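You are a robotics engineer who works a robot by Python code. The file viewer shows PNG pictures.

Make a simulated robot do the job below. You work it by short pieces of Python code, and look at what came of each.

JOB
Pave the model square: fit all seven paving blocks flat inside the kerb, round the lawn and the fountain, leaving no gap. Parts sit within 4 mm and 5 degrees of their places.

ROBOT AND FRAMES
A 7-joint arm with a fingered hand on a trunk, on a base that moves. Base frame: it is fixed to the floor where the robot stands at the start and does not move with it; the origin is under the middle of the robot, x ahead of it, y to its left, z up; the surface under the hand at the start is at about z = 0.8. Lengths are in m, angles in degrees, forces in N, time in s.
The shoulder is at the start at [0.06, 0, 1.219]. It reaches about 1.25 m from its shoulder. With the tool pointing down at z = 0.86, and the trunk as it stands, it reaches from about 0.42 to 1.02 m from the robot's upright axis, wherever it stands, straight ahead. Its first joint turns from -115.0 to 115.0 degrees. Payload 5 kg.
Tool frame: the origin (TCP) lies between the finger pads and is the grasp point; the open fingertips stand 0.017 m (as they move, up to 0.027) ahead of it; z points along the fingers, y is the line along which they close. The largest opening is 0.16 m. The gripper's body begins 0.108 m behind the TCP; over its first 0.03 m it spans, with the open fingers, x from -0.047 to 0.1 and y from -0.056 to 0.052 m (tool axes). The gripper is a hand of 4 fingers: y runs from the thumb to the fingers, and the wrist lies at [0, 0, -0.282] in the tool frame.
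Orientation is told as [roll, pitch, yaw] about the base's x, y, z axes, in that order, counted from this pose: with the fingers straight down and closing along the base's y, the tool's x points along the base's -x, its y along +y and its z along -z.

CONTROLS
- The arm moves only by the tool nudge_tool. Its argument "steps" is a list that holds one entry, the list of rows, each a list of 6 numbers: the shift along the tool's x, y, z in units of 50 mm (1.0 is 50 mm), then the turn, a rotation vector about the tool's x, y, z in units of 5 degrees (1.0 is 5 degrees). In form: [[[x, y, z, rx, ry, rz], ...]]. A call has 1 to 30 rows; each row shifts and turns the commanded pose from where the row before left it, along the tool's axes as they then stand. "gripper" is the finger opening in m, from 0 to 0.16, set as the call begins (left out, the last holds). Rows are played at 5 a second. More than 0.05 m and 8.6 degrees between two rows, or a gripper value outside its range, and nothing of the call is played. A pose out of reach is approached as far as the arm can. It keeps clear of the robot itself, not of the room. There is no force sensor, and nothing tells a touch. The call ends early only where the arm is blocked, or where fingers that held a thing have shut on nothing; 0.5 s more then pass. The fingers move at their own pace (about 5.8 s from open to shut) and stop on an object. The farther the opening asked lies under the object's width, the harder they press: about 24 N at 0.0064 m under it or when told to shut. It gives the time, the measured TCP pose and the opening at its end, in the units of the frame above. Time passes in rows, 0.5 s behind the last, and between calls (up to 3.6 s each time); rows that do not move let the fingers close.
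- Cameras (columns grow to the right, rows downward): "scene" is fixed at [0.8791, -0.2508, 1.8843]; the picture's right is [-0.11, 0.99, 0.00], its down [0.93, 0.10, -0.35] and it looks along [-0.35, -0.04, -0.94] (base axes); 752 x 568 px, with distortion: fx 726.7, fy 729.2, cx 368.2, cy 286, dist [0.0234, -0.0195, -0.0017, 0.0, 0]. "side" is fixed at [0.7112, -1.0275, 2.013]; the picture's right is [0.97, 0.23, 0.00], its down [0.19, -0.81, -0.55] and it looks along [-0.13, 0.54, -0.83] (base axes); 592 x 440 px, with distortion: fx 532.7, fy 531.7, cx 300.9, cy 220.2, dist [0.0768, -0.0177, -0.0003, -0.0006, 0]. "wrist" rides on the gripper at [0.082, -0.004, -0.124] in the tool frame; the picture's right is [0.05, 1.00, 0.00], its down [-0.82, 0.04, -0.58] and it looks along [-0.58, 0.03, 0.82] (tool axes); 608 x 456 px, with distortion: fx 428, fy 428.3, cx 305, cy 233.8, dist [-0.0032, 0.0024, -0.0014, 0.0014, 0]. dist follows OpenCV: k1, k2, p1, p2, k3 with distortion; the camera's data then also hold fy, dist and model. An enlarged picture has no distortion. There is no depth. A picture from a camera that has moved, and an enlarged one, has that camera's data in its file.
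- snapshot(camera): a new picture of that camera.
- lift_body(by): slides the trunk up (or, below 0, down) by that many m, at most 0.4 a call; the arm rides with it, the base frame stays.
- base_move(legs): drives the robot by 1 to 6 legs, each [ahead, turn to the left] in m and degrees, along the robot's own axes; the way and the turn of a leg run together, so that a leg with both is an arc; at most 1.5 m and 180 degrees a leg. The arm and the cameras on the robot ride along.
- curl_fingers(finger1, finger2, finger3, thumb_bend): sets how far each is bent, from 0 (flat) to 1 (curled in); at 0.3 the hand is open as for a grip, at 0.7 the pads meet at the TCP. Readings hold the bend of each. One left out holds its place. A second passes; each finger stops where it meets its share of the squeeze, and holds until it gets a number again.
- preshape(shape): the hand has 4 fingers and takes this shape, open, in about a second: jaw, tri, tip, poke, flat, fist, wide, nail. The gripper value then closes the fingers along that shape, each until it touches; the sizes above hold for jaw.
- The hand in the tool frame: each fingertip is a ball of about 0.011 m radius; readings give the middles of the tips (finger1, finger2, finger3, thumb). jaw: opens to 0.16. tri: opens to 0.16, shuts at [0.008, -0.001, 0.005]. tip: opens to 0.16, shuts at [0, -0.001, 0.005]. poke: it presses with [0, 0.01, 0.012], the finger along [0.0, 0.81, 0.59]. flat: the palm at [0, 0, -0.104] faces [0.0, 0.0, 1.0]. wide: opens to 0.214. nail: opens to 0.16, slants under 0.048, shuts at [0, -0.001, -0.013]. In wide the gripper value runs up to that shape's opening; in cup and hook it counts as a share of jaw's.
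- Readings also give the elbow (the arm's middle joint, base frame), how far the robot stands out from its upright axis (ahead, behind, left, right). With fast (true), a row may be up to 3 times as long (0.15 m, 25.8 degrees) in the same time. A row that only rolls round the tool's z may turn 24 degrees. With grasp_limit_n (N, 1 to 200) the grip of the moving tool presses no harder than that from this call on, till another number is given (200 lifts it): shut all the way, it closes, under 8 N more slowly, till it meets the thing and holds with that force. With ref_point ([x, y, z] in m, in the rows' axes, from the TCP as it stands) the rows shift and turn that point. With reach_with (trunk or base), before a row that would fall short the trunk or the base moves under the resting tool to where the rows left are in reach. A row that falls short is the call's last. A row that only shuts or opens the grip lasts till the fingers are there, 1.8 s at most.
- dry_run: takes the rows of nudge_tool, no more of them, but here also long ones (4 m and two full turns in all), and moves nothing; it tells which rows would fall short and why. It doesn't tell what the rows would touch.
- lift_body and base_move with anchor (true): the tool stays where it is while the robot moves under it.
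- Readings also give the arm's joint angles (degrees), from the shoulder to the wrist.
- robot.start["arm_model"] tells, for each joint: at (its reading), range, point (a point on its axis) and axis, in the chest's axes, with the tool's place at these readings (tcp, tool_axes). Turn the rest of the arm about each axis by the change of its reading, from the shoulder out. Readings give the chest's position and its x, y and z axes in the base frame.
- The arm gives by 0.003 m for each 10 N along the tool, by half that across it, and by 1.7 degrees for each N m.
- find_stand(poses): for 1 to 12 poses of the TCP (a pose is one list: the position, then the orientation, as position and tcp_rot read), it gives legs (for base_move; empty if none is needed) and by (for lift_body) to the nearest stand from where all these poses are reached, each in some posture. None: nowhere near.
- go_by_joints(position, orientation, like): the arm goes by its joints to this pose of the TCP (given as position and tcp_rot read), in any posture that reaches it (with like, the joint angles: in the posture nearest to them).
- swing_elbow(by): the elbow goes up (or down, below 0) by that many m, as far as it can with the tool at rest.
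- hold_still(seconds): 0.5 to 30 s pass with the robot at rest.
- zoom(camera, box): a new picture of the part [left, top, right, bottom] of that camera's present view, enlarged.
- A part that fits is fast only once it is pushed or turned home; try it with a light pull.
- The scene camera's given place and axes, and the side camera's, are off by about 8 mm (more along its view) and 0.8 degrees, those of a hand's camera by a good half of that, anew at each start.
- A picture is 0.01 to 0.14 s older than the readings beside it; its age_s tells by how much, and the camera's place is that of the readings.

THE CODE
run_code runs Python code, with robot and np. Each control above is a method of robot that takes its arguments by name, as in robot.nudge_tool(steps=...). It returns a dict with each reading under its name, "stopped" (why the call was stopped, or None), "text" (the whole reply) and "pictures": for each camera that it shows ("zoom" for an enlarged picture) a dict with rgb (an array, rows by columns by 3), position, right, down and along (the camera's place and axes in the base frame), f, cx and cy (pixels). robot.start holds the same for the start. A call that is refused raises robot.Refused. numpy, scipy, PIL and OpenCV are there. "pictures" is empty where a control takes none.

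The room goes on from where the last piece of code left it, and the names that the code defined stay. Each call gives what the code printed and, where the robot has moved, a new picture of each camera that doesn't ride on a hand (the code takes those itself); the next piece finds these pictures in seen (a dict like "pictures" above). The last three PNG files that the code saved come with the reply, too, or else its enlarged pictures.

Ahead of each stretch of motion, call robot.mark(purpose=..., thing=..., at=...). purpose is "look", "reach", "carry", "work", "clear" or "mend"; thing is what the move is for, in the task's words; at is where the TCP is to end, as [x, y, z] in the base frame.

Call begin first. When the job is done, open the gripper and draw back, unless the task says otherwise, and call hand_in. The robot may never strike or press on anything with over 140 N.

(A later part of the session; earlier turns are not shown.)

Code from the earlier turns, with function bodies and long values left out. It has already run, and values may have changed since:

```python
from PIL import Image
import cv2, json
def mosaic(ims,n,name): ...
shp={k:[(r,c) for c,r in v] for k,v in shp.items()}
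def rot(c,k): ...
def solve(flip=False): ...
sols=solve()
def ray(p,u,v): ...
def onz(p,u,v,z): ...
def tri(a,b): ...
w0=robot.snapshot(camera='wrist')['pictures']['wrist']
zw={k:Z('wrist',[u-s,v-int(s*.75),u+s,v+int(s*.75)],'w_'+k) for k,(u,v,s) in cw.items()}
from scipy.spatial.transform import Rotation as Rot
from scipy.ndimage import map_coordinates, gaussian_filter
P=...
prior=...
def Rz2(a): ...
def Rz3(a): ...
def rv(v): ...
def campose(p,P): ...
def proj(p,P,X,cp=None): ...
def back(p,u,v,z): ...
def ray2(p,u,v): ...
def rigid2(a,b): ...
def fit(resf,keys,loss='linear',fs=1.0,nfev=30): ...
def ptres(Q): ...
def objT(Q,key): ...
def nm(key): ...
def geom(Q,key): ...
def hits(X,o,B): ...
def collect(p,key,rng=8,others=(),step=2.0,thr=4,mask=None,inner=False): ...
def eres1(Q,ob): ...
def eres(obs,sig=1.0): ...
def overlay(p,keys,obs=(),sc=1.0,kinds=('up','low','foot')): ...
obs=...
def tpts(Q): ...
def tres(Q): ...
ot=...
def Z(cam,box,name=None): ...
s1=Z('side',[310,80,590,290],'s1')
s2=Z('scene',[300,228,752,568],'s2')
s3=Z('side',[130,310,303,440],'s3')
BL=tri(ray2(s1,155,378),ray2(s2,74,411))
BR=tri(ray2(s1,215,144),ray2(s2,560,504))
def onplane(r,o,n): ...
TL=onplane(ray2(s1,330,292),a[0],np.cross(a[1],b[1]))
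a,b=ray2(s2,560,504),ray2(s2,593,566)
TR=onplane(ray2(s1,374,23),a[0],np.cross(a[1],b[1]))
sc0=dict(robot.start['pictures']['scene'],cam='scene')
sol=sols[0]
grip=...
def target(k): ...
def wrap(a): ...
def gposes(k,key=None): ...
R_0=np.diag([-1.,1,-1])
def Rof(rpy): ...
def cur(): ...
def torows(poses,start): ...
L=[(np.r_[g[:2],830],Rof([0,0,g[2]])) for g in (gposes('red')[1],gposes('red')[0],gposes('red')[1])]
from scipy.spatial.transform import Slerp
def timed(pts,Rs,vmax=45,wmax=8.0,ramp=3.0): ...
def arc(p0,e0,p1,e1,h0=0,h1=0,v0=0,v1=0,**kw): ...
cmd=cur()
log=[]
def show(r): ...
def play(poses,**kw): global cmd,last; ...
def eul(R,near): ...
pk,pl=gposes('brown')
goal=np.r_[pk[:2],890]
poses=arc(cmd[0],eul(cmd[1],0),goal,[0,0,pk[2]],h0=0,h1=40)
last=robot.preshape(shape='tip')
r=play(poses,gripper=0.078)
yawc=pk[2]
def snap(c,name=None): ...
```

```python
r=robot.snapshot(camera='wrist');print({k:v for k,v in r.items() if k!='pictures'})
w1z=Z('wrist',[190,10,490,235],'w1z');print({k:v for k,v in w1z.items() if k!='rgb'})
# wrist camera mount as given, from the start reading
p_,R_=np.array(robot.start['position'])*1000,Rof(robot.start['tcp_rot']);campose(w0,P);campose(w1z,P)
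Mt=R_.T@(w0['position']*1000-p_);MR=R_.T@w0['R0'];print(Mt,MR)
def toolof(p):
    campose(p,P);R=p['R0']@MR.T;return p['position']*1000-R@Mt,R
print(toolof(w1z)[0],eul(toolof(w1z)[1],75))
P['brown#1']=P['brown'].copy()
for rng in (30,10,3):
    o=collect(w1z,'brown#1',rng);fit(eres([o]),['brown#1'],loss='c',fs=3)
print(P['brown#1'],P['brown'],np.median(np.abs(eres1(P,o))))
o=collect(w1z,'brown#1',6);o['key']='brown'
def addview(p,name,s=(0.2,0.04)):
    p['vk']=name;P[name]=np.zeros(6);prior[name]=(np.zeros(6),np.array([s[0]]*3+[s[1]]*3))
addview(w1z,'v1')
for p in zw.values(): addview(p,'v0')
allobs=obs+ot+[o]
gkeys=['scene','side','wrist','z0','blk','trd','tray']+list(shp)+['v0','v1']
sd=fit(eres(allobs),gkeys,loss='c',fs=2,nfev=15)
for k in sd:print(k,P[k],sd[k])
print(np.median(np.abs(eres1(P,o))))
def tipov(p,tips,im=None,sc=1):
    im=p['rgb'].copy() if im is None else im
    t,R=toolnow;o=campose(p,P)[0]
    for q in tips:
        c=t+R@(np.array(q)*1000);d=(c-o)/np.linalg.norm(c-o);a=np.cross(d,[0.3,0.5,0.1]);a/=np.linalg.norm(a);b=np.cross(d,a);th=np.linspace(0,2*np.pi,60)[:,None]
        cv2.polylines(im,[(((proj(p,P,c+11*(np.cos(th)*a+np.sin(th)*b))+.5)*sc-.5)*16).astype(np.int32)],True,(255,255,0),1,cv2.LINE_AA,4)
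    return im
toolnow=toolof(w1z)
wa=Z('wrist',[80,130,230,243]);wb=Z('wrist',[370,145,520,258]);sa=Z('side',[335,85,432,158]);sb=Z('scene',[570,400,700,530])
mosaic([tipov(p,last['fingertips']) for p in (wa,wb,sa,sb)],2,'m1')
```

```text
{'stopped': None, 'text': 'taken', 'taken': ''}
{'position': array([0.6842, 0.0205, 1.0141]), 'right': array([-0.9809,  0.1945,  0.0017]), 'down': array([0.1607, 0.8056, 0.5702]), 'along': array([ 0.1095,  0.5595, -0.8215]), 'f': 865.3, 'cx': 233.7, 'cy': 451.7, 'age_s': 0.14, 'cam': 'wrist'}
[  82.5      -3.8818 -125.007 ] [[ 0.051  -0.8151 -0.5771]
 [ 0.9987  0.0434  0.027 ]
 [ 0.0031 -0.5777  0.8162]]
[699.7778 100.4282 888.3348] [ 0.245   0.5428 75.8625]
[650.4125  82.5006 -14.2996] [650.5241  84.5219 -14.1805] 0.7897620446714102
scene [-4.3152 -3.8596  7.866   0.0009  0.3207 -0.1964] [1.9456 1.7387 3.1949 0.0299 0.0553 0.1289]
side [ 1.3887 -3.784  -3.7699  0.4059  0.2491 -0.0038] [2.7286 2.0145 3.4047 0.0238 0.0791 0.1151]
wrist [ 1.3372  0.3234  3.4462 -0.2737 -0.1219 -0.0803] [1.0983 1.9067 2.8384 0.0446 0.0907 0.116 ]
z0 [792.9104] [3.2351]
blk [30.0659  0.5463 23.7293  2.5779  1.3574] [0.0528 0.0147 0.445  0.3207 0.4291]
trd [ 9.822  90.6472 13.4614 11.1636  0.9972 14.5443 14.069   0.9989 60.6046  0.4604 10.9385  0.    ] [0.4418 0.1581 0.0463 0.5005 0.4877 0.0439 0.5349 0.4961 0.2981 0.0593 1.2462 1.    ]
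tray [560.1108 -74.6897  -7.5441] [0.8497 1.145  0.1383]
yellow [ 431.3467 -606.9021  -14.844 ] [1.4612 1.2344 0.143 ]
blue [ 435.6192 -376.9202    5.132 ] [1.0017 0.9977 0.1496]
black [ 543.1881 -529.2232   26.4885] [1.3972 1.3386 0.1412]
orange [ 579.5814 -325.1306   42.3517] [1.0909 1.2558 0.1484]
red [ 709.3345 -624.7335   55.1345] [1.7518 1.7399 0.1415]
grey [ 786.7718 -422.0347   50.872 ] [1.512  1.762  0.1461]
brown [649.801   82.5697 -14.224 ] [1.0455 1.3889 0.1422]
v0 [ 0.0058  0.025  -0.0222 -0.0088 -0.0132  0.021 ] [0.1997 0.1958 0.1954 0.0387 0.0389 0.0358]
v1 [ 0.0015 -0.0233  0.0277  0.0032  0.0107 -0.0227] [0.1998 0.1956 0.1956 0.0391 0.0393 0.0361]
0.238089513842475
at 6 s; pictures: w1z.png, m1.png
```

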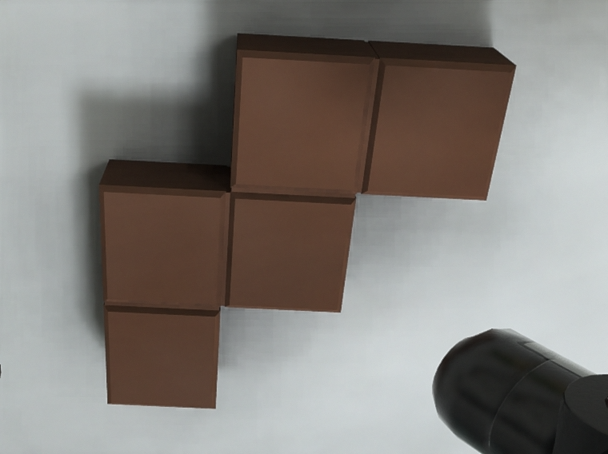

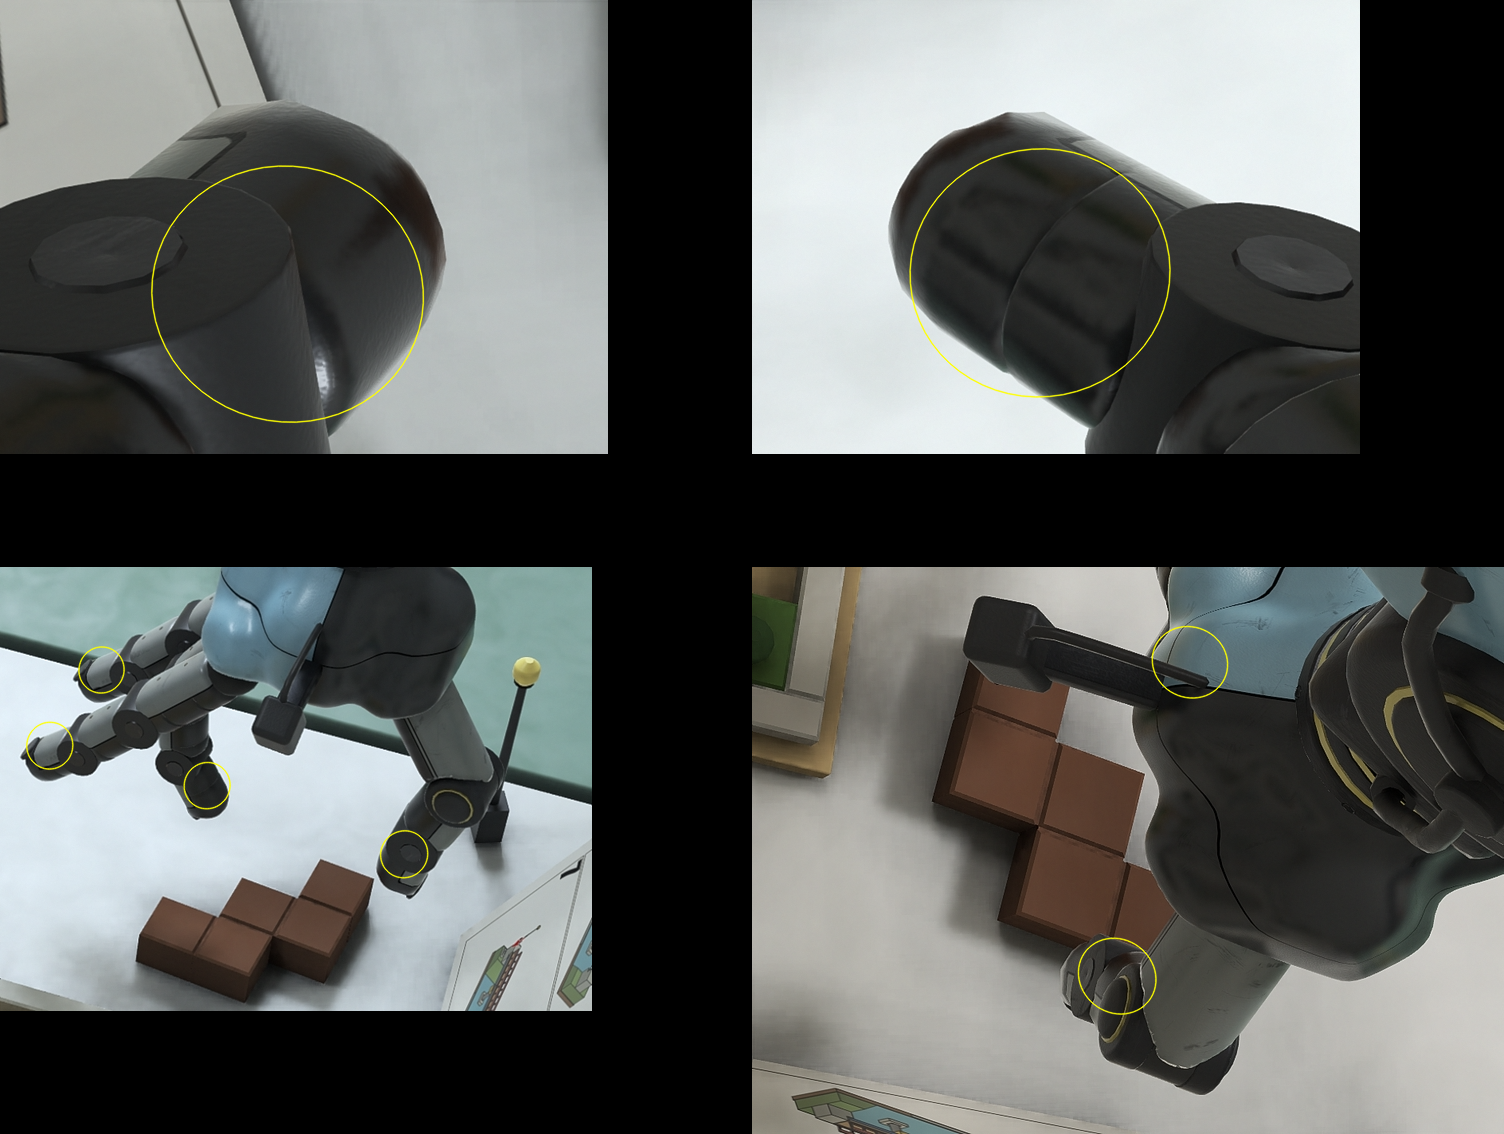

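```python
wa['vk']='v1';wb['vk']='v1'
t_,R_=toolnow
for a,b in [((wb,1005-752,232),(sa,207,797-567)),((wa,300,247),(sa,402,870-567))]:
    X,e=tri(ray2(*a),ray2(*b));print(R_.T@(X-t_),e)
tp=[t_+R_@(np.array(q)*1000) for q in last['fingertips']]
tipobs=[(wb,(253,232),tp[1],8),(sa,(207,230),tp[1],2),(wa,(300,247),tp[3],8),(sa,(402,303),tp[3],2)]
def tipres(Q): return np.concatenate([(proj(p,Q,X)-uv)/s for p,uv,X,s in tipobs])
sd=fit(lambda Q:np.r_[eres(allobs)(Q),tipres(Q)],gkeys,loss='c',fs=3,nfev=15)
for k in sd:print(k,P[k],sd[k])
print(tipres(P))
mosaic([tipov(p,last['fingertips']) for p in (wa,wb)]+[tipov(sa,last['fingertips'],cv2.resize(sa['rgb'],None,fx=1.6,fy=1.6,interpolation=cv2.INTER_CUBIC),1.6),overlay(w1z,['brown'],allobs,1.5,kinds=('top','up','low'))],2,'m1')
```

```text
[-0.5683 48.313  14.4565] 0.18428325525809836
[  0.0937 -53.7913  13.342 ] 1.6566062101866574
scene [-3.0172 -6.1182  2.2988  0.0107  0.2994 -0.2827] [0.9837 1.0063 0.9531 0.0298 0.0368 0.0632]
side [ 2.4684 -8.6764 -7.8902  0.3966  0.2064 -0.0846] [1.5037 0.8104 1.2172 0.0237 0.043  0.0577]
wrist [ 2.0633  4.733  -1.7719 -0.2804 -0.0446 -0.1507] [0.4582 0.4837 1.158  0.0444 0.0599 0.0646]
z0 [799.8966] [1.1851]
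blk [30.052   0.5676 23.8854  2.7122  1.3262] [0.0278 0.0144 0.4221 0.3102 0.4217]
trd [ 9.832  90.5734 13.4464 11.1691  0.9981 14.5333 14.0548  0.9991 60.5463  0.4578 10.9023  0.    ] [0.4345 0.0822 0.0415 0.5001 0.4877 0.0379 0.5341 0.4961 0.2832 0.0589 1.2394 1.    ]
tray [559.6084 -73.875   -7.4541] [0.3706 0.5374 0.0692]
yellow [ 431.7682 -605.8392  -14.7459] [0.8049 0.5042 0.0784]
blue [ 435.682  -376.0456    5.2244] [0.5618 0.4187 0.0893]
black [ 543.4073 -528.0377   26.5781] [0.7732 0.526  0.075 ]
orange [ 579.4468 -324.0808   42.4374] [0.586  0.521  0.0874]
red [ 709.567  -623.2035   55.2249] [0.9679 0.6699 0.0756]
grey [ 786.6505 -420.5239   50.9569] [0.8098 0.7193 0.083 ]
brown [648.9539  83.397  -14.143 ] [0.373  0.6891 0.0768]
v0 [-0.0118 -0.0413  0.0562 -0.0015 -0.0186  0.0233] [0.1984 0.1885 0.1862 0.0382 0.0388 0.0357]
v1 [ 0.0231  0.0673 -0.059  -0.0042  0.0177 -0.0264] [0.1979 0.1881 0.1863 0.0385 0.0392 0.036 ]
[ 0.3555 -0.6014 -0.1903 -0.0457  0.0752 -0.0575  0.5193 -2.081 ]
at 6 s; pictures: m1.png
```

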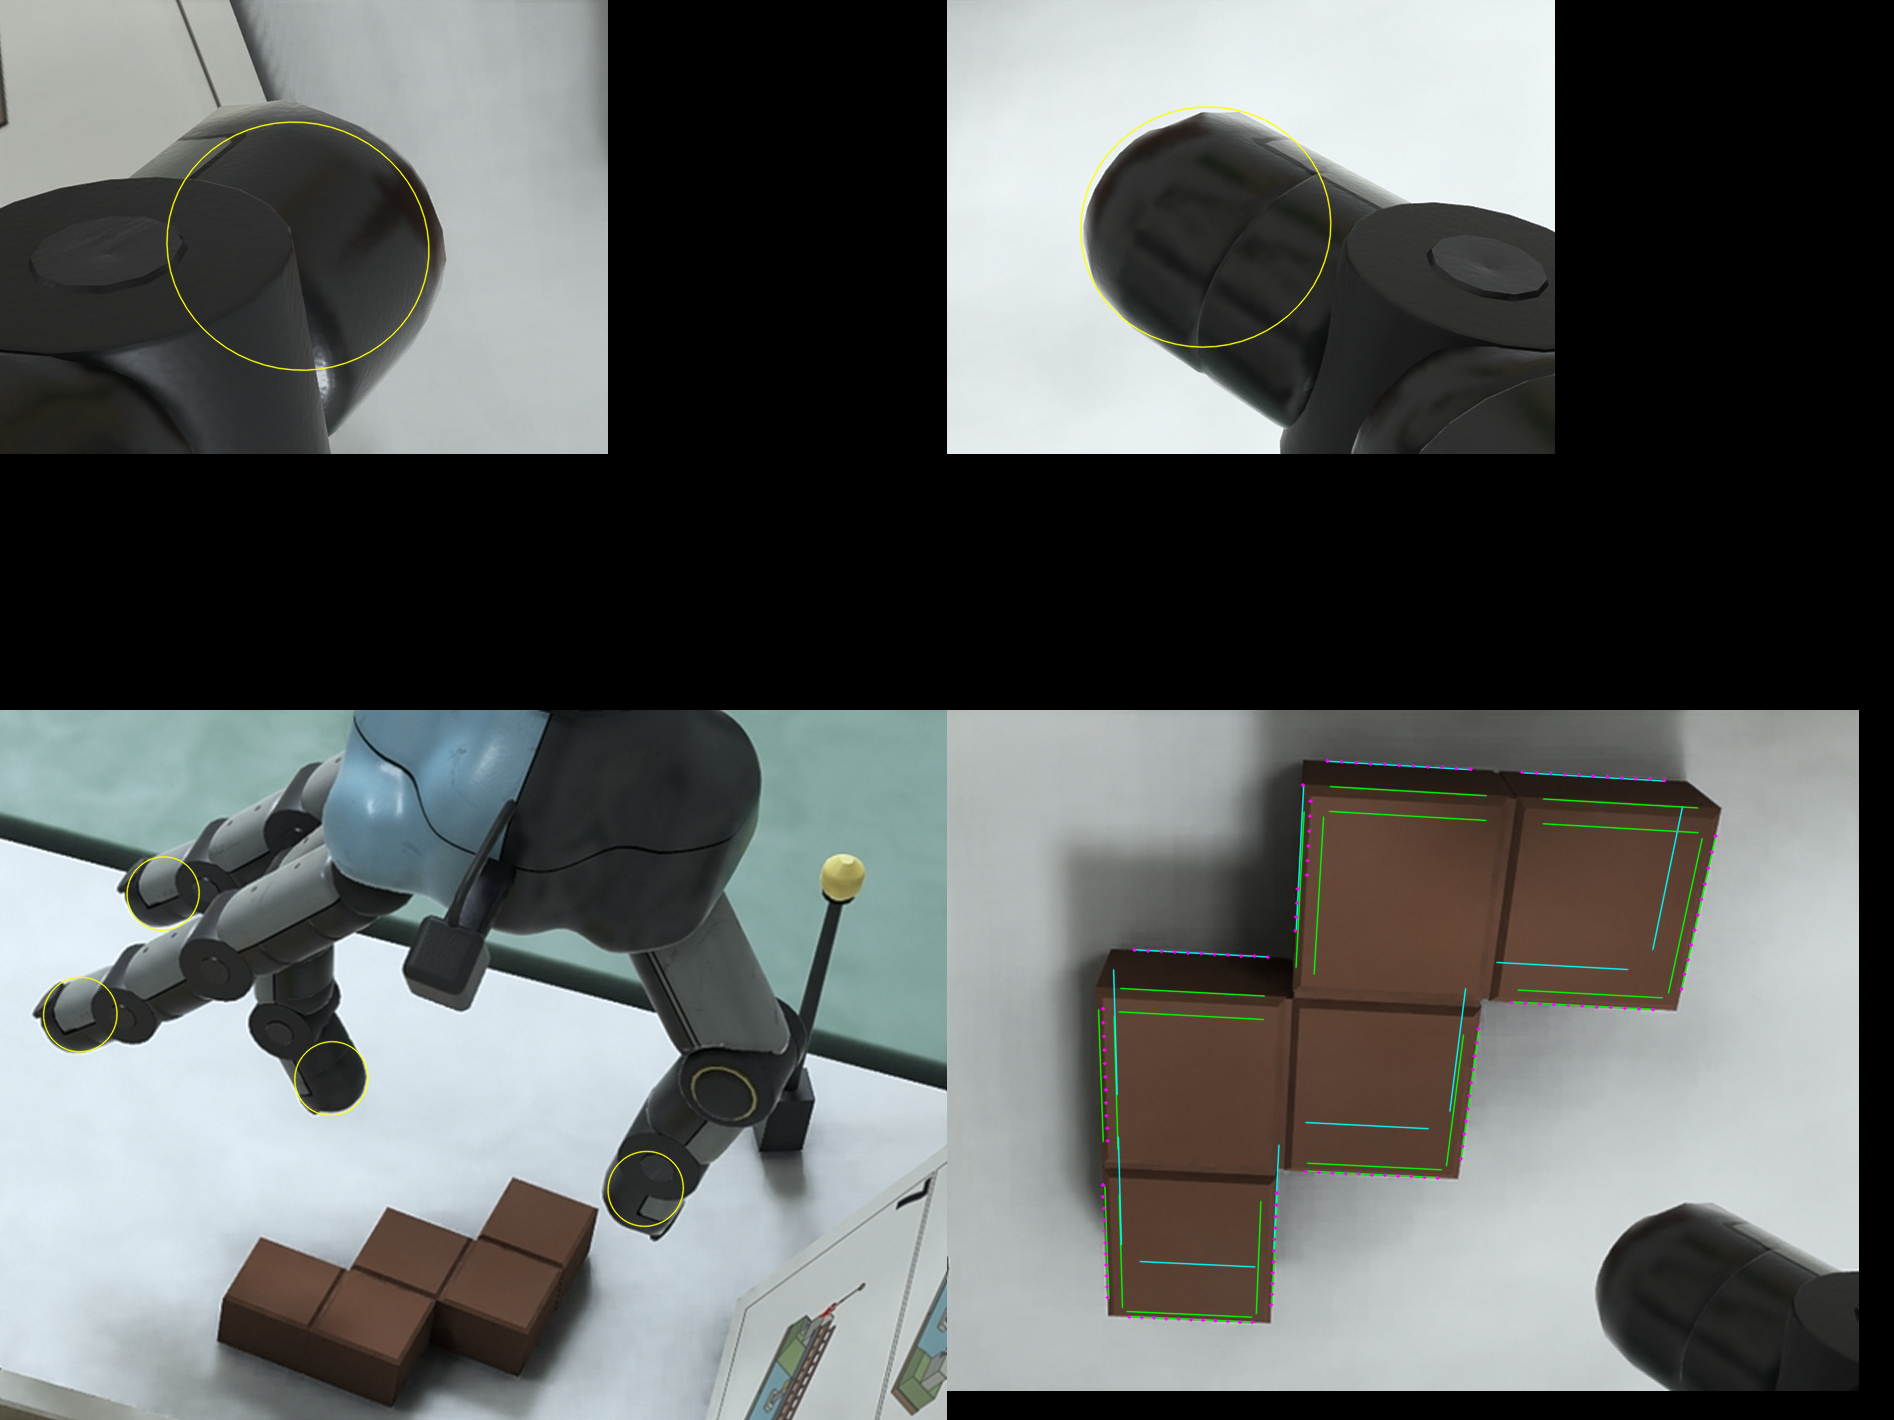

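```python
prior['blk']=(np.array([30.,0.5,23.,1.6,1.6]),np.array([.05,1,5,.1,.1]))
sd=fit(lambda Q:np.r_[eres(allobs)(Q),tipres(Q)],gkeys,loss='c',fs=2,nfev=15)
for k in ('wrist','z0','blk','trd','tray','brown'):print(k,P[k])
def toolread():
    return toolof(snap('wrist'))
def offs():
    t,R=np.array(last['position'])*1000,Rof(last['tcp_rot'])
    return t-cmd[0],R@cmd[1].T
def goto(pos,e,comp=1.0,h0=0,h1=0,v0=0,v1=0,vmax=45,wmax=8.0,ramp=3.0,**kw):
    global yawc
    dp,dR=offs();dR=Rot.from_rotvec(Rot.from_matrix(dR).as_rotvec()*comp).as_matrix()
    e1=eul(dR.T@Rof(e),e[2])
    poses=arc(cmd[0],eul(cmd[1],yawc),np.array(pos)-dp*comp,e1,h0,h1,v0,v1,vmax=vmax,wmax=wmax,ramp=ramp)
    r=play(poses,**kw);yawc=e1[2];print(' err',np.array(r['position'])*1000-pos,wrap(np.array(r['tcp_rot'])-e));return r
pk,pl=gposes('brown');print(pk)
goto(np.r_[pk[:2],822.5],[0,0,pk[2]],vmax=25,ramp=2)
w2=snap('wrist','w2')
```

```text
wrist [ 2.516   4.6908 -2.0173 -0.2641 -0.1202 -0.1484]
z0 [799.9658]
blk [30.029   0.547  23.0743  1.6794  1.6024]
trd [10.0841 90.5447 13.4452 11.1463  0.9967 14.5282 14.0498  0.9992 60.5448  0.4604 10.9744  0.    ]
tray [559.4735 -74.1083  -7.4762]
brown [648.8767  83.0939 -14.1536]
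[698.7943  96.8296  75.8464]
5 rows
t 7.0 pos [0.6997, 0.0949, 0.8227] rot [-0.3, -0.2, 75.8] w 0.078 stopped None
 tips [[0.0299, 0.1208, -0.0128], [0.0, 0.0492, 0.0065], [-0.0307, 0.1209, -0.0113], [0.0001, -0.0523, 0.0039]] J [19.4, 57.9, 36.9, 104.9, -56.5, 37.5, -113.4]
 meas-cmd [ 0.5138 -0.2306 -1.5   ] [-0.2187 -0.0481  0.0323]
 err [ 0.9057 -1.9296  0.2   ] [-0.3    -0.2    -0.0464]
at 7 s; pictures: scene, side, w2.png
```

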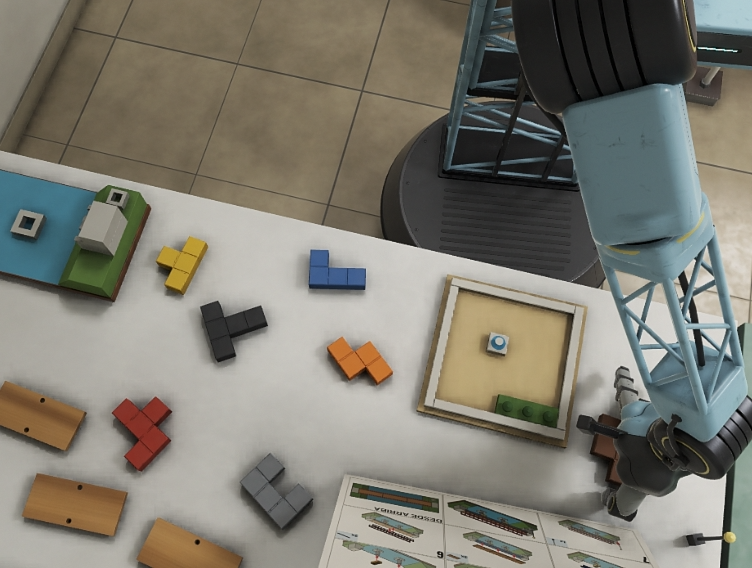

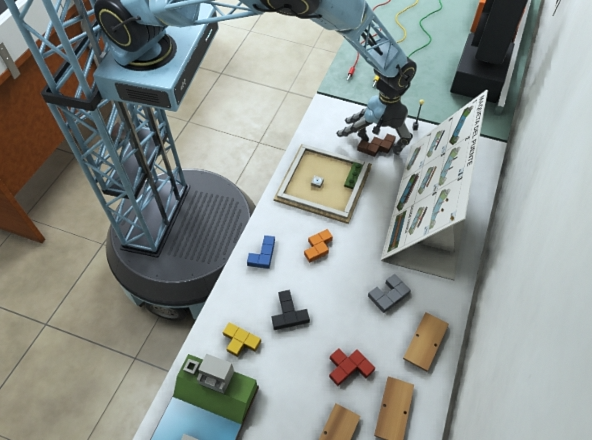

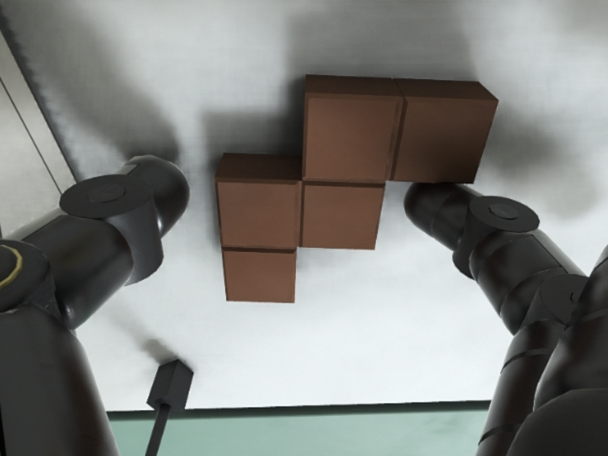

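```python
def handmask(p,tool=None):
    t,R=tool or toolnow;m=np.zeros(p['rgb'].shape[:2],np.uint8);cp=campose(p,P);o=cp[0];th=np.linspace(0,2*np.pi,24)[:,None]
    tips=np.array(last['fingertips'])*1000;S=[]
    for i,(sg,r) in {1:(1,12),3:(-1,14.2)}.items():
        for s in range(0,60,4): S.append((tips[i]+np.array([0,sg*0.55,-0.83])*s,r+(0 if s<14 else 4)))
        for s in range(0,60,4): S.append((tips[i]+np.array([0,sg*0.72,-0.69])*s,r+(0 if s<14 else 4)))
    if p['cam']!='wrist':
        for i in range(4):
            b=np.array([tips[i][0],-40 if i==3 else 40,-110.])
            for s in np.linspace(0.25 if i in(1,3) else 0,1,12): S.append((tips[i]*(1-s)+b*s+[0,(-1 if i==3 else 1)*25*np.sin(np.pi*s),0],22))
        for z in range(-130,-330,-20): S.append((np.array([0,0,z]),68))
        for x in (50,70,90): S.append((np.array([x,-4,-135]),26))
    for q,r in S:
        c=t+R@q;d=(c-o)/np.linalg.norm(c-o);a=np.cross(d,[0.3,0.5,0.1]);a/=np.linalg.norm(a);b=np.cross(d,a)
        cv2.fillConvexPoly(m,proj(p,P,c+r*(np.cos(th)*a+np.sin(th)*b),cp).astype(np.int32),1)
    return m>0
def boxfor(base,keys,mg=12):
    Q=[]
    for key in keys:
        E=geom(P,key)[0];R,t=objT(P,key);Q.append(proj(base,P,E.reshape(-1,3)@R.T+t))
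    Q=np.concatenate(Q);H,W=base['rgb'].shape[:2]
    lo=np.maximum(Q.min(0)-mg,0);hi=np.minimum(Q.max(0)+mg,[W,H]);return [lo[0],lo[1],hi[0],hi[1]]
def track(pics,key,others=(),rngs=(20,8,3,2),hand=True):
    ms=[handmask(p) if hand else None for p in pics]
    for rng in rngs:
        ob=[collect(p,key,rng,others=others,mask=m,step=1.5) for p,m in zip(pics,ms)]
        sd=fit(eres(ob),[key],loss='c',fs=max(0.7,rng/5),nfev=15)
    r=np.abs(eres(ob)(P));print(key,P[key],'sd',sd[key],'n',[len(o['idx']) for o in ob],'med %.2f'%np.median(r),'inl %.2f'%np.mean(r<1))
    return ob
toolnow=toolof(w2);print(toolnow[0],eul(toolnow[1],75))
w2z=Z('wrist',boxfor(w2,['brown']));P['brown#1']=P['brown'].copy()
ob=track([w2z],'brown#1')
def tipsin(key):
    R,t=objT(P,key);return np.array([R.T@(toolnow[0]+toolnow[1]@(np.array(last['fingertips'][i])*1000)-t) for i in (1,3)])
print(tipsin('brown#1'))
Image.fromarray(overlay(w2z,['brown#1'],ob,1.5)).save('o.png')
```

```text
[699.4367  95.397  822.0653] [-0.0915 -0.1928 75.8244]
brown#1 [649.8045  81.4744 -13.4079] sd [0.0309 0.0424 0.0482] n [148] med 0.30 inl 0.99
[[-4.1338 25.7332 15.521 ]
 [97.3513 24.264  18.2827]]
at 7 s; pictures: o.png
```

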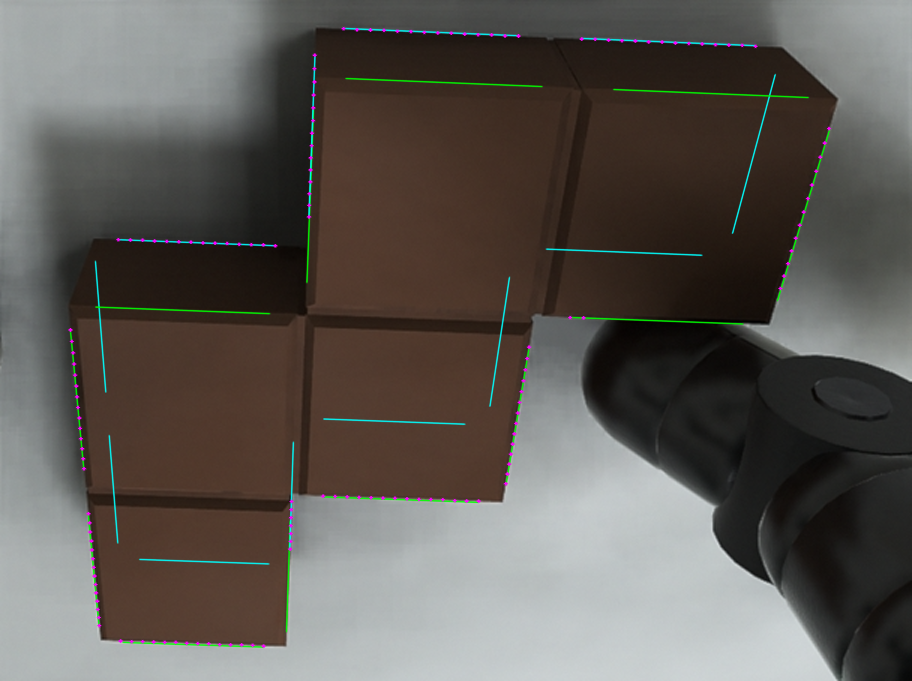

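```python
play([cmd],gripper=0.045,grasp_limit_n=10)
def look(key,others=(),six=True,rngs=(20,8,3,2),name='o'):
    global toolnow,wz,wf
    wf=snap('wrist');toolnow=toolof(wf);print('tool',toolnow[0],eul(toolnow[1],yawc))
    wz=Z('wrist',boxfor(wf,[key]))
    ob=track([wz],key,others,rngs);print('tips in block',tipsin(key))
    Image.fromarray(overlay(wz,[key],ob,1.5)).save(name+'.png');return ob
P['brown#h']=np.r_[P['brown#1'],P['z0'],0,0]
ob=look('brown#h')
```

```text
1 rows
t 8.3 pos [0.6995, 0.0948, 0.8225] rot [-0.4, -0.2, 75.8] w 0.0536 stopped None
 tips [[0.0298, 0.1119, -0.0038], [-0.0004, 0.0351, 0.0059], [-0.0298, 0.1123, -0.0046], [-0.0002, -0.0417, 0.0034]] J [19.4, 57.9, 36.9, 104.9, -56.6, 37.4, -113.3]
 meas-cmd [ 0.3138 -0.3306 -1.7   ] [-0.2433 -0.1451  0.0317]
tool [699.2603  95.2298 821.8247] [-0.1362 -0.1667 75.8646]
brown#h [651.2249  81.2354 -13.1353 800.0428  -0.1268   0.1827] sd [0.0503 0.0843 0.049  0.1328 0.2604 0.1476] n [126] med 0.09 inl 1.00
tips in block [[ 8.4839 25.5285 15.8954]
 [85.2552 23.9723 18.7727]]
at 8 s; pictures: scene, side, o.png
```

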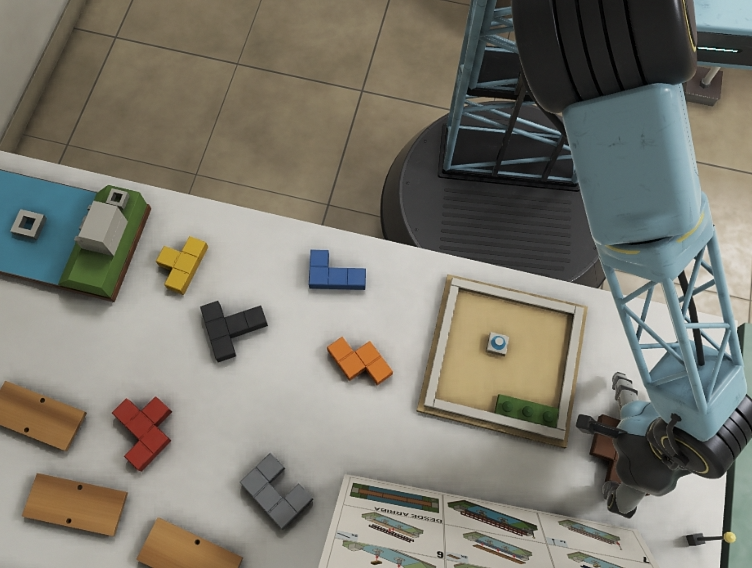

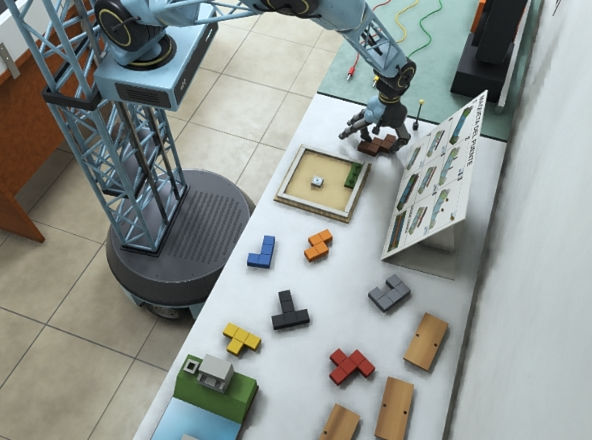

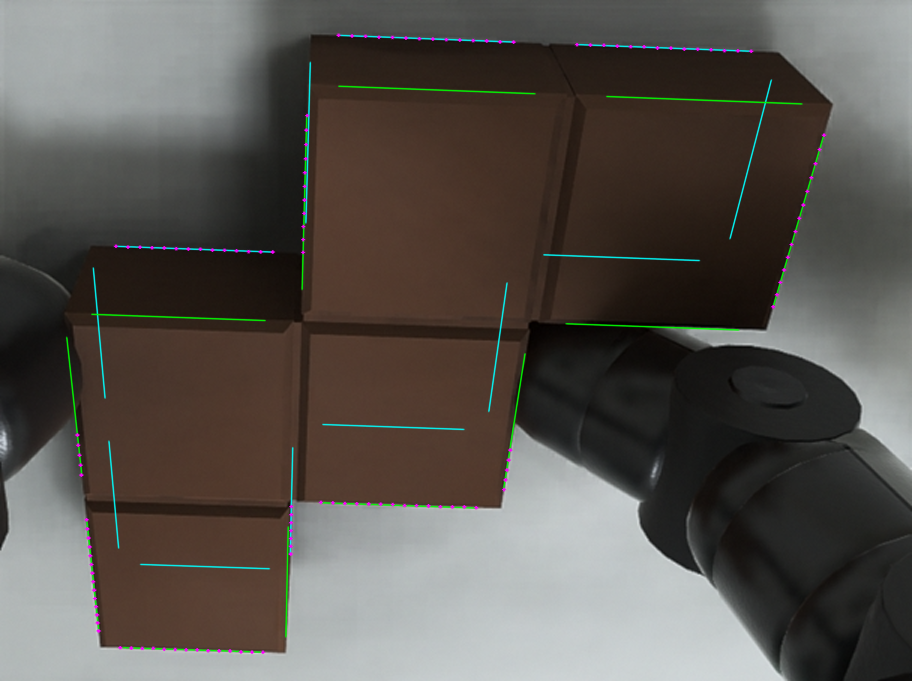

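```python
def held(key):
    R,t=objT(P,key);return toolnow[1].T@R,toolnow[1].T@(t-toolnow[0])
def setheld(key,H,tool):
    R=tool[1]@H[0];t=tool[0]+tool[1]@H[1];ax=np.cross([0,0,1],R[:,2]);s=np.linalg.norm(ax);v=ax/max(s,1e-12)*np.degrees(np.arcsin(s));Y=rv(v).T@R
    P[key]=np.r_[t[:2],np.degrees(np.arctan2(Y[1,0],Y[0,0])),t[2],v[:2]]
def toolfor(T,z,H,near):
    R=Rz3(T[2])@H[0].T;return np.r_[T[:2],z]-R@H[1],eul(R,near)
def go(pos,e,h0=0,h1=0,v0=0,v1=0,vmax=45,wmax=8.0,ramp=3.0,dz=1.6,**kw):
    global yawc
    poses=arc(cmd[0],eul(cmd[1],yawc),np.array(pos)+[0,0,dz],e,h0,h1,v0,v1,vmax=vmax,wmax=wmax,ramp=ramp)
    d=robot.dry_run(steps=[torows(poses,cmd)])['text']
    assert d.startswith('every row'),d
    r=play(poses,**kw);yawc=e[2];return r
H=held('brown#h');zf=P['z0'][0]+P['trd'][0]
pos,e=toolfor(target('brown'),zf+19,H,-7);print(pos,e)
robot.mark(purpose='carry',thing='brown paving block',at=[pos[0]/1000,pos[1]/1000,(pos[2]-19)/1000])
go(pos,e,h0=55,h1=30,v0=22,v1=12,vmax=38)
setheld('brown#h',H,toolread());print('pred',P['brown#h'],target('brown'))
ob=look('brown#h');Image.fromarray(wf['rgb']).save('wf.png')
```

```text
[505.6006 -95.8101 851.0158] [-0.2824 -0.3343 -8.4757]
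15 rows
t 11.7 pos [0.5057, -0.0954, 0.8512] rot [-0.8, 0.0, -8.4] w 0.0536 stopped None
 tips [[0.0304, 0.095, 0.0041], [-0.0004, 0.0351, 0.0059], [-0.0306, 0.0949, 0.0041], [-0.0002, -0.0417, 0.0034]] J [20.7, 39.0, 9.8, 133.1, -40.5, 10.6, -54.6]
 meas-cmd [ 0.0994  0.4101 -1.4158] [-0.4629  0.4067  0.0742]
pred [487.8354 -50.3288 -97.2664 828.0828  -0.1497   0.2812] [486.9927 -49.4534 262.5238]
tool [506.7208 -96.5597 850.0771] [-0.471  -0.0775 -8.2652]
brown#h [485.0576 -51.0809 -98.2691 824.9504 -10.6224  -1.2853] sd [0.1126 0.1011 0.2165 0.1745 0.5655 0.7389] n [81] med 0.46 inl 0.77
tips in block [[ 9.9983 29.2411 16.005 ]
 [86.0936 28.8572  5.3331]]
at 12 s; pictures: scene, side, o.png, wf.png
```

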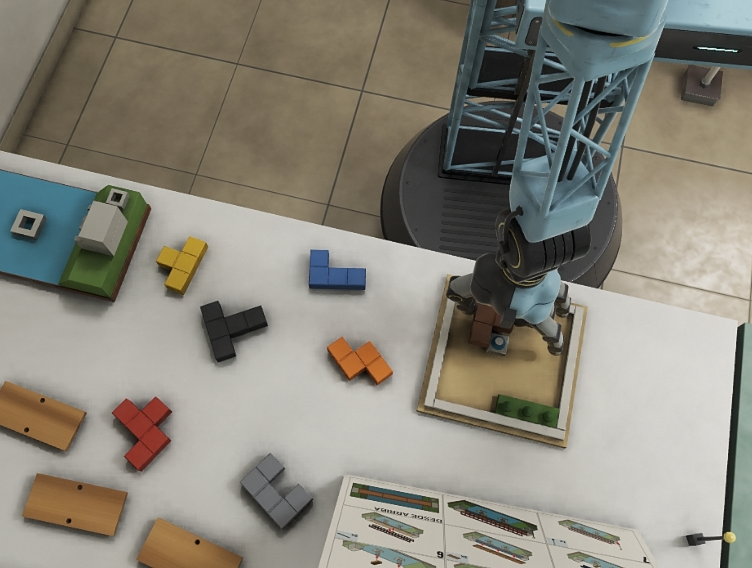

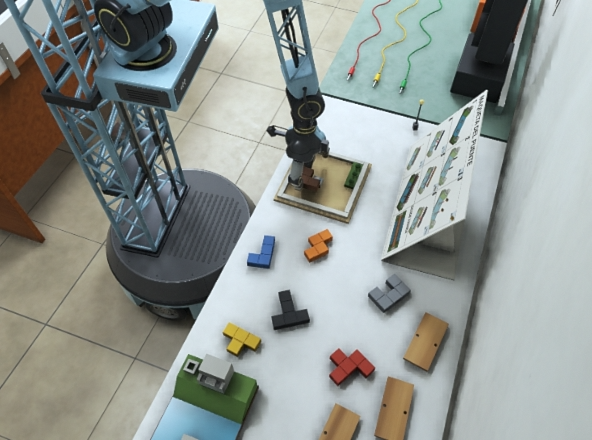

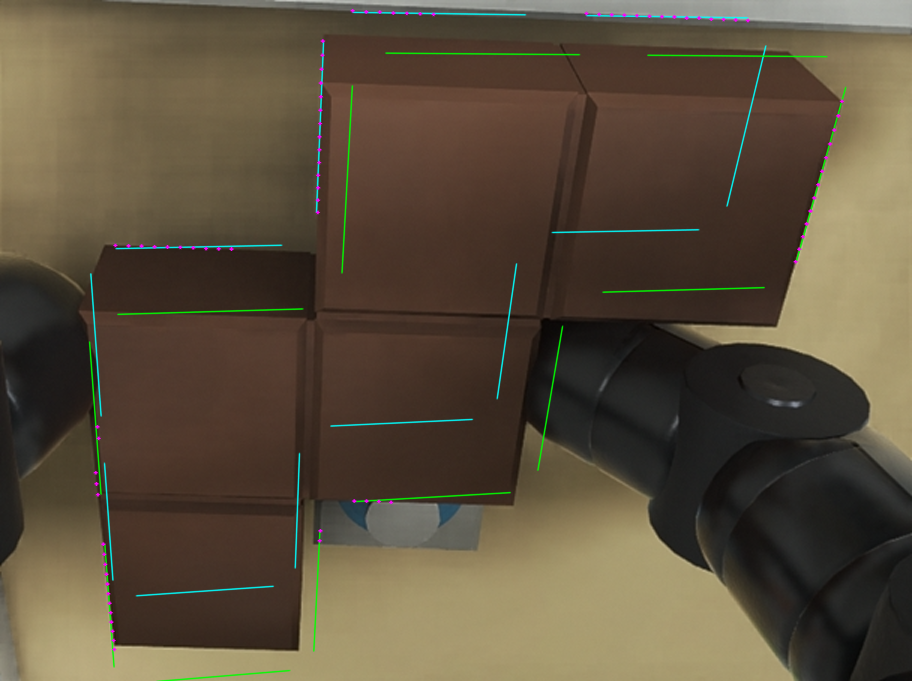

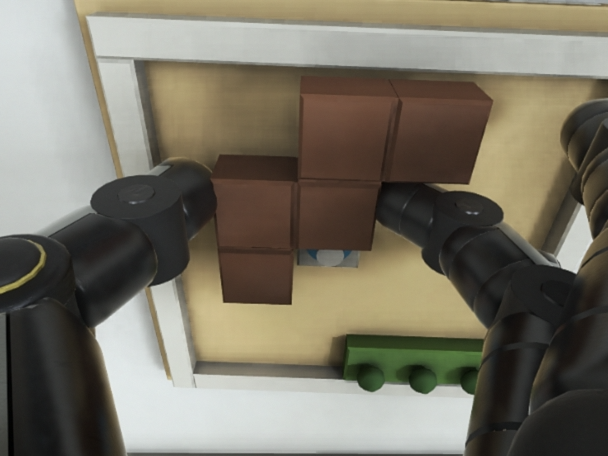

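```python
print(last['text'])
placed=[]
def hover(key,H,extra=True,rngs=(5,3,2)):
    global toolnow,wz,wf,wt,vn
    wf=snap('wrist');toolnow=toolof(wf);print('tool read',toolnow[0],eul(toolnow[1],yawc),'cmd',cmd[0],eul(cmd[1],yawc))
    setheld(key,H,toolnow)
    wz=Z('wrist',boxfor(wf,[key]));ob=track([wz],key,placed+['tray'],rngs);H2=held(key)
    print('in-hand change',H2[1]-H[1],np.degrees(Rot.from_matrix(H2[0]@H[0].T).as_rotvec()),'tips',tipsin(key).ravel())
    im1=overlay(wz,[key],ob,1.4)
    wt=Z('wrist',[0,0,608,456]);m=handmask(wt);addview(wt,'vt',(1.0,0.2))
    for rng in (4,2.5,1.5):
        o=[collect(wt,'tray',rng,others=placed+[key],mask=m,step=1)]
        sd=fit(eres(o,0.5),['vt'],loss='c',fs=1.0)
    r=np.abs(eres(o)(P));print('view corr',P['vt'],sd['vt'],len(r),np.median(r))
    o1,R1=campose(wt,P);o0,R0=campose(wz,P);D=R1@R0.T
    toolnow=(o1+D@(toolnow[0]-o0),D@toolnow[1]);print('tool seen',toolnow[0],eul(toolnow[1],yawc))
    setheld(key,H2,toolnow);report(key)
    ims=[im1,overlay(wt,['tray',key]+placed,o,1.4,kinds=('up',))]
    if extra:
        k2=nm(key)+'#x';P[k2]=P[key].copy();prior[k2]=(P[key].copy(),np.array([3,3,2,3,.3,.3]))
        ex=[Z(c,boxfor(dict(robot.start['pictures'][c],cam=c),[key],mg=30)) for c in('scene','side')]
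        o2=track(ex,k2,placed+['tray'],(4,2));report(k2)
        ims+=[overlay(p,[k2],o2,s,kinds=('up',)) for p,s in zip(ex,(1.12,1.43))]
    mosaic(ims,2,'o');return H2
def report(key):
    n=nm(key);R,t=objT(P,key);T=target(n);c=np.r_[np.mean(shp[n],0)*P['blk'][0],0]
    d=R@c+t-(Rz3(T[2])@c+np.r_[T[:2],zf]);Rt=Rz3(P['tray'][2])
    print('  >',key,'centre off (board axes)',Rt.T@d,'rot',Rt.T@np.degrees(Rot.from_matrix(R@Rz3(T[2]).T).as_rotvec()))
H2=hover('brown#h',H)
```

```text
time: 11.7
position: [0.5057, -0.0954, 0.8512]
tcp_rot: [-0.8, 0.0, -8.4]
width: 0.0536
shape: tip
bend: [0.27, 0.57, 0.27, 0.56]
fingertips: [[0.0304, 0.095, 0.0041], [-0.0004, 0.0351, 0.0059], [-0.0306, 0.0949, 0.0041], [-0.0002, -0.0417, 0.0034]]
joint angles: [20.7, 39.0, 9.8, 133.1, -40.5, 10.6, -54.6]
elbow: [0.3846, -0.1155, 1.5801]
joints allow a turn about the tool's z of: [340.0, -150.0]
trunk travel left (down, up): [-0.574, 0.416]
robot x, y, heading: [0.0015, 0.0006, 0.0]
stands out: [0.568, 0.31, 0.35, 0.35]
chest position: [0.0001, 0.0006, 1.2178]
chest axes: [[1.0, 0.0, -0.0003], [0.0, 1.0, 0.0001], [0.0003, -0.0001, 1.0]]
tool read [506.7208 -96.5597 850.0771] [-0.471  -0.0775 -8.2652] cmd [505.6006 -95.8101 852.6158] [-0.2824 -0.3343 -8.4757]
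brown#h [487.9627 -50.3508 -97.2719 827.5525  -0.417   -0.0915] sd [0.0792 0.056  0.0495 0.1301 0.1691 0.2413] n [126] med 0.08 inl 1.00
in-hand change [-0.1284  0.0009  0.5305] [ 0.211  -0.4073  0.0074] tips [ 8.539  25.5129 16.2134 85.3209 23.9849 18.8095]
view corr [ 1.4412  0.4086 -1.014   0.2468 -0.3698  0.0269] [0.1884 0.1213 0.0695 0.0306 0.0439 0.022 ] 341 0.17990222775880937
tool seen [505.9465 -96.0109 850.8071] [-0.7691  0.1505 -8.5051]
  > brown#h centre off (board axes) [ 0.3079 -0.3454 18.5098] rot [-0.6961  0.0898 -0.0342]
brown#x [486.3257 -50.1565 -97.3722 828.2763  -0.7629   0.1825] sd [0.2393 0.1823 0.1929 0.453  0.2311 0.2881] n [40, 43] med 0.07 inl 1.00
  > brown#x centre off (board axes) [-0.5042 -0.7372 18.6821] rot [-0.7801  0.0824  0.1039]
at 12 s; pictures: o.png
```

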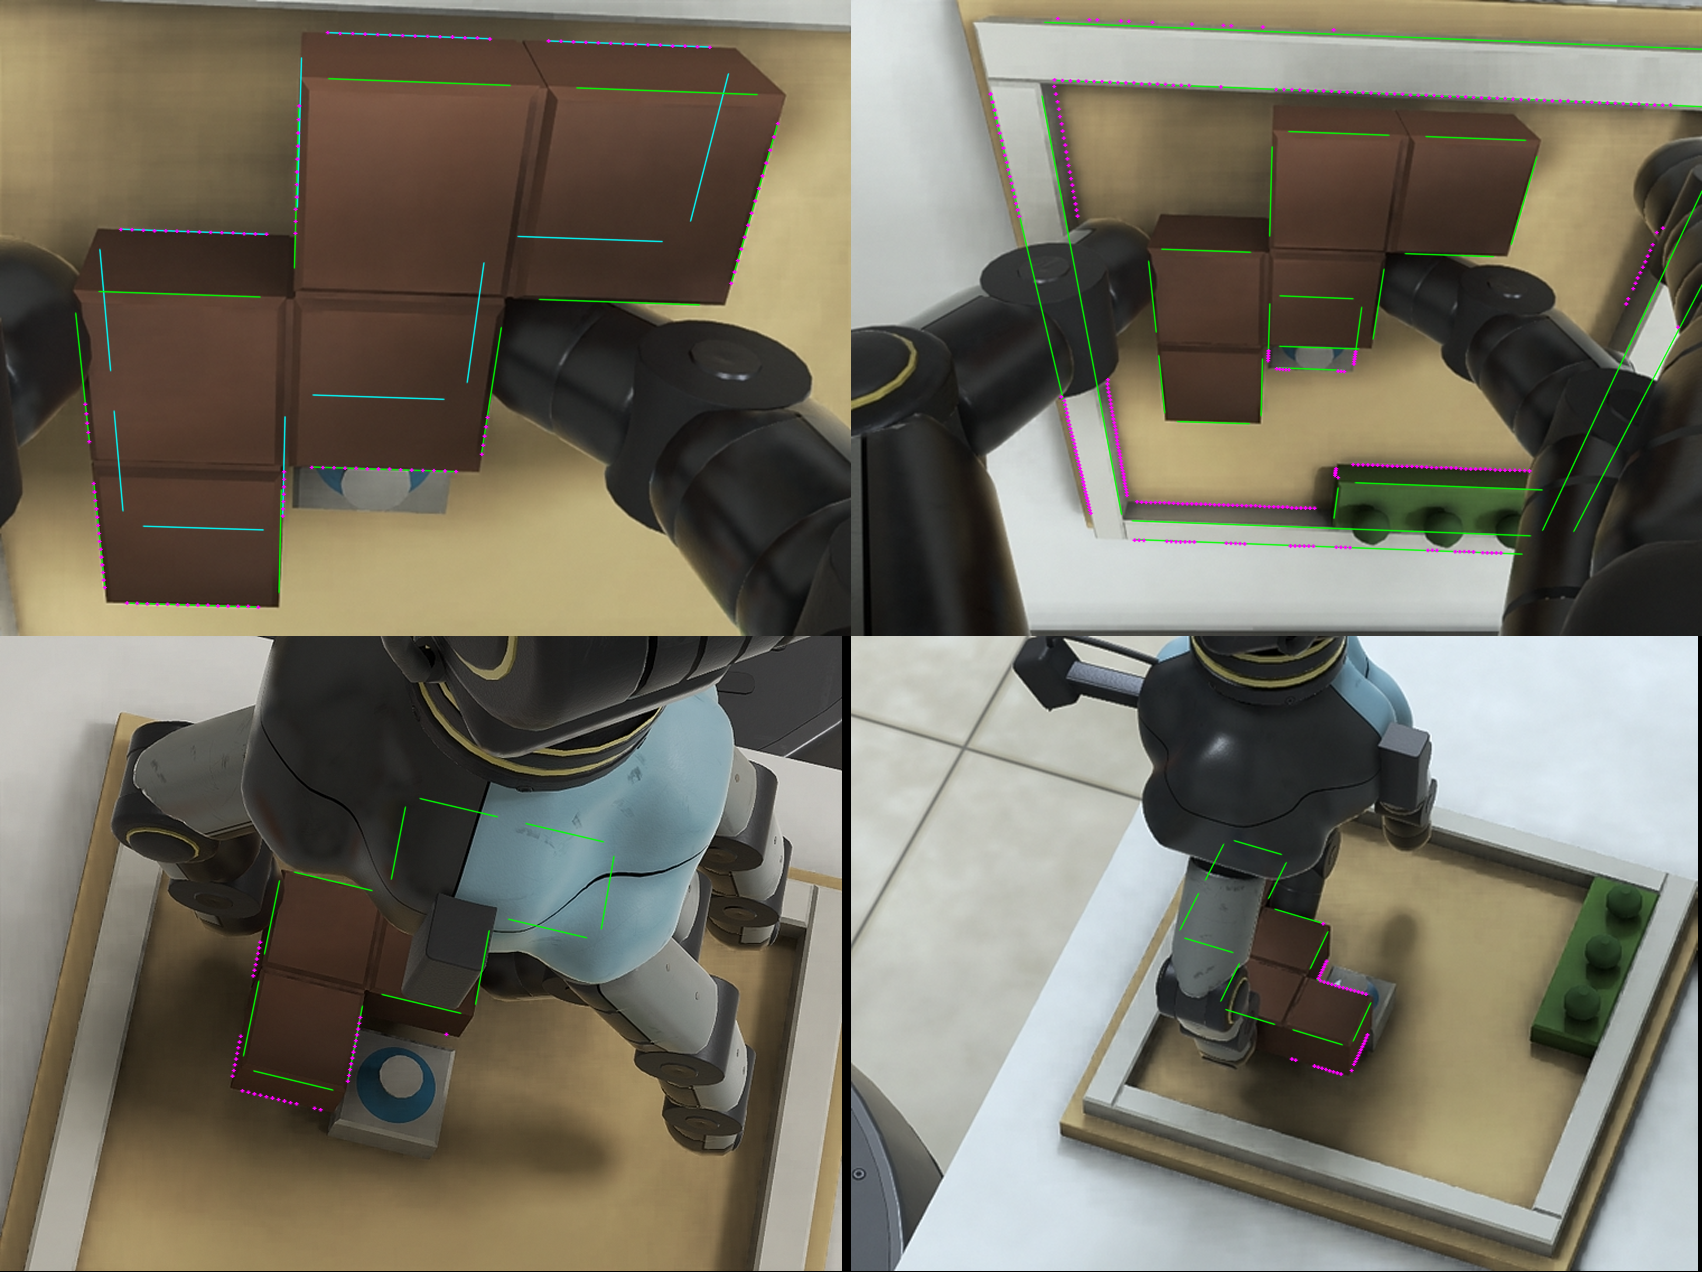

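```python
def chroma(p):
    q=dict(p);im=gaussian_filter(p['rgb'].astype(np.float32),(0.7,0.7,0));q['sm']=im/(im.mean(2,keepdims=True)+8)*130;return q
def trayfix(key,show=False):
    global wts
    wts=[chroma(Z('wrist',b)) for b in ([0,0,304,228],[304,0,608,228],[60,200,364,428],[270,200,574,428])]
    ms=[handmask(p) for p in wts]
    for p in wts: addview(p,'vt',(1.0,0.2))
    for rng in (7,4,2.5):
        o=[collect(p,'tray',rng,others=placed+[key],mask=m,step=1,thr=3) for p,m in zip(wts,ms)]
        sd=fit(eres(o,1.0),['vt'],loss='c',fs=0.8)
    r=np.abs(eres(o)(P));print('view corr',P['vt'],len(r),np.median(r))
    if show:
        K=geom(P,'tray')[2];G=geom(P,'tray')[1]
        for ob in o:
            e=eres1(P,ob);print([(int(G[i]),K[i],int((ob['idx']==i).sum()),round(float(np.median(e[ob['idx']==i])),2)) for i in np.unique(ob['idx'])])
        mosaic([overlay(p,['tray'],o,1.5,kinds=('up',)) for p in wts],2,'m1')
    return o
toolnow=toolof(wf);otw=trayfix('brown#h',True)
o1,R1=campose(wts[0],P);o0,R0=campose(wz,P);D=R1@R0.T
toolnow=(o1+D@(toolnow[0]-o0),D@toolnow[1]);print('tool seen',toolnow[0],eul(toolnow[1],yawc))
setheld('brown#h',H2,toolnow);report('brown#h')
```

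```text
view corr [ 0.4201 -1.2249 -1.0528  0.0353 -0.139   0.0652] 474 0.153512981669075
[(6, 'up', 28, 0.27), (7, 'foot', 28, 0.19), (9, 'foot', 19, 0.0), (10, 'up', 18, 0.0)]
[(3, 'foot', 18, 0.21), (4, 'up', 3, -0.27), (6, 'up', 53, 0.18), (7, 'foot', 53, 0.18)]
[(0, 'foot', 42, -0.09), (2, 'up', 8, -1.47), (5, 'up', 6, -1.07), (9, 'foot', 34, 0.12), (10, 'up', 35, 0.05), (11, 'up', 6, -0.43), (12, 'foot', 2, -0.14), (13, 'foot', 20, 0.02)]
[(0, 'foot', 20, -0.03), (2, 'up', 8, -1.23), (3, 'foot', 4, -0.05), (5, 'up', 6, -0.88), (11, 'up', 6, -0.71), (12, 'foot', 37, -0.07), (13, 'foot', 20, 0.0)]
tool seen [505.0405 -96.3379 850.181 ] [-0.548  -0.0479 -8.3994]
  > brown#h centre off (board axes) [-0.4829 -0.704  17.9099] rot [-0.4784 -0.1129  0.0702]
at 12 s; pictures: m1.png
```

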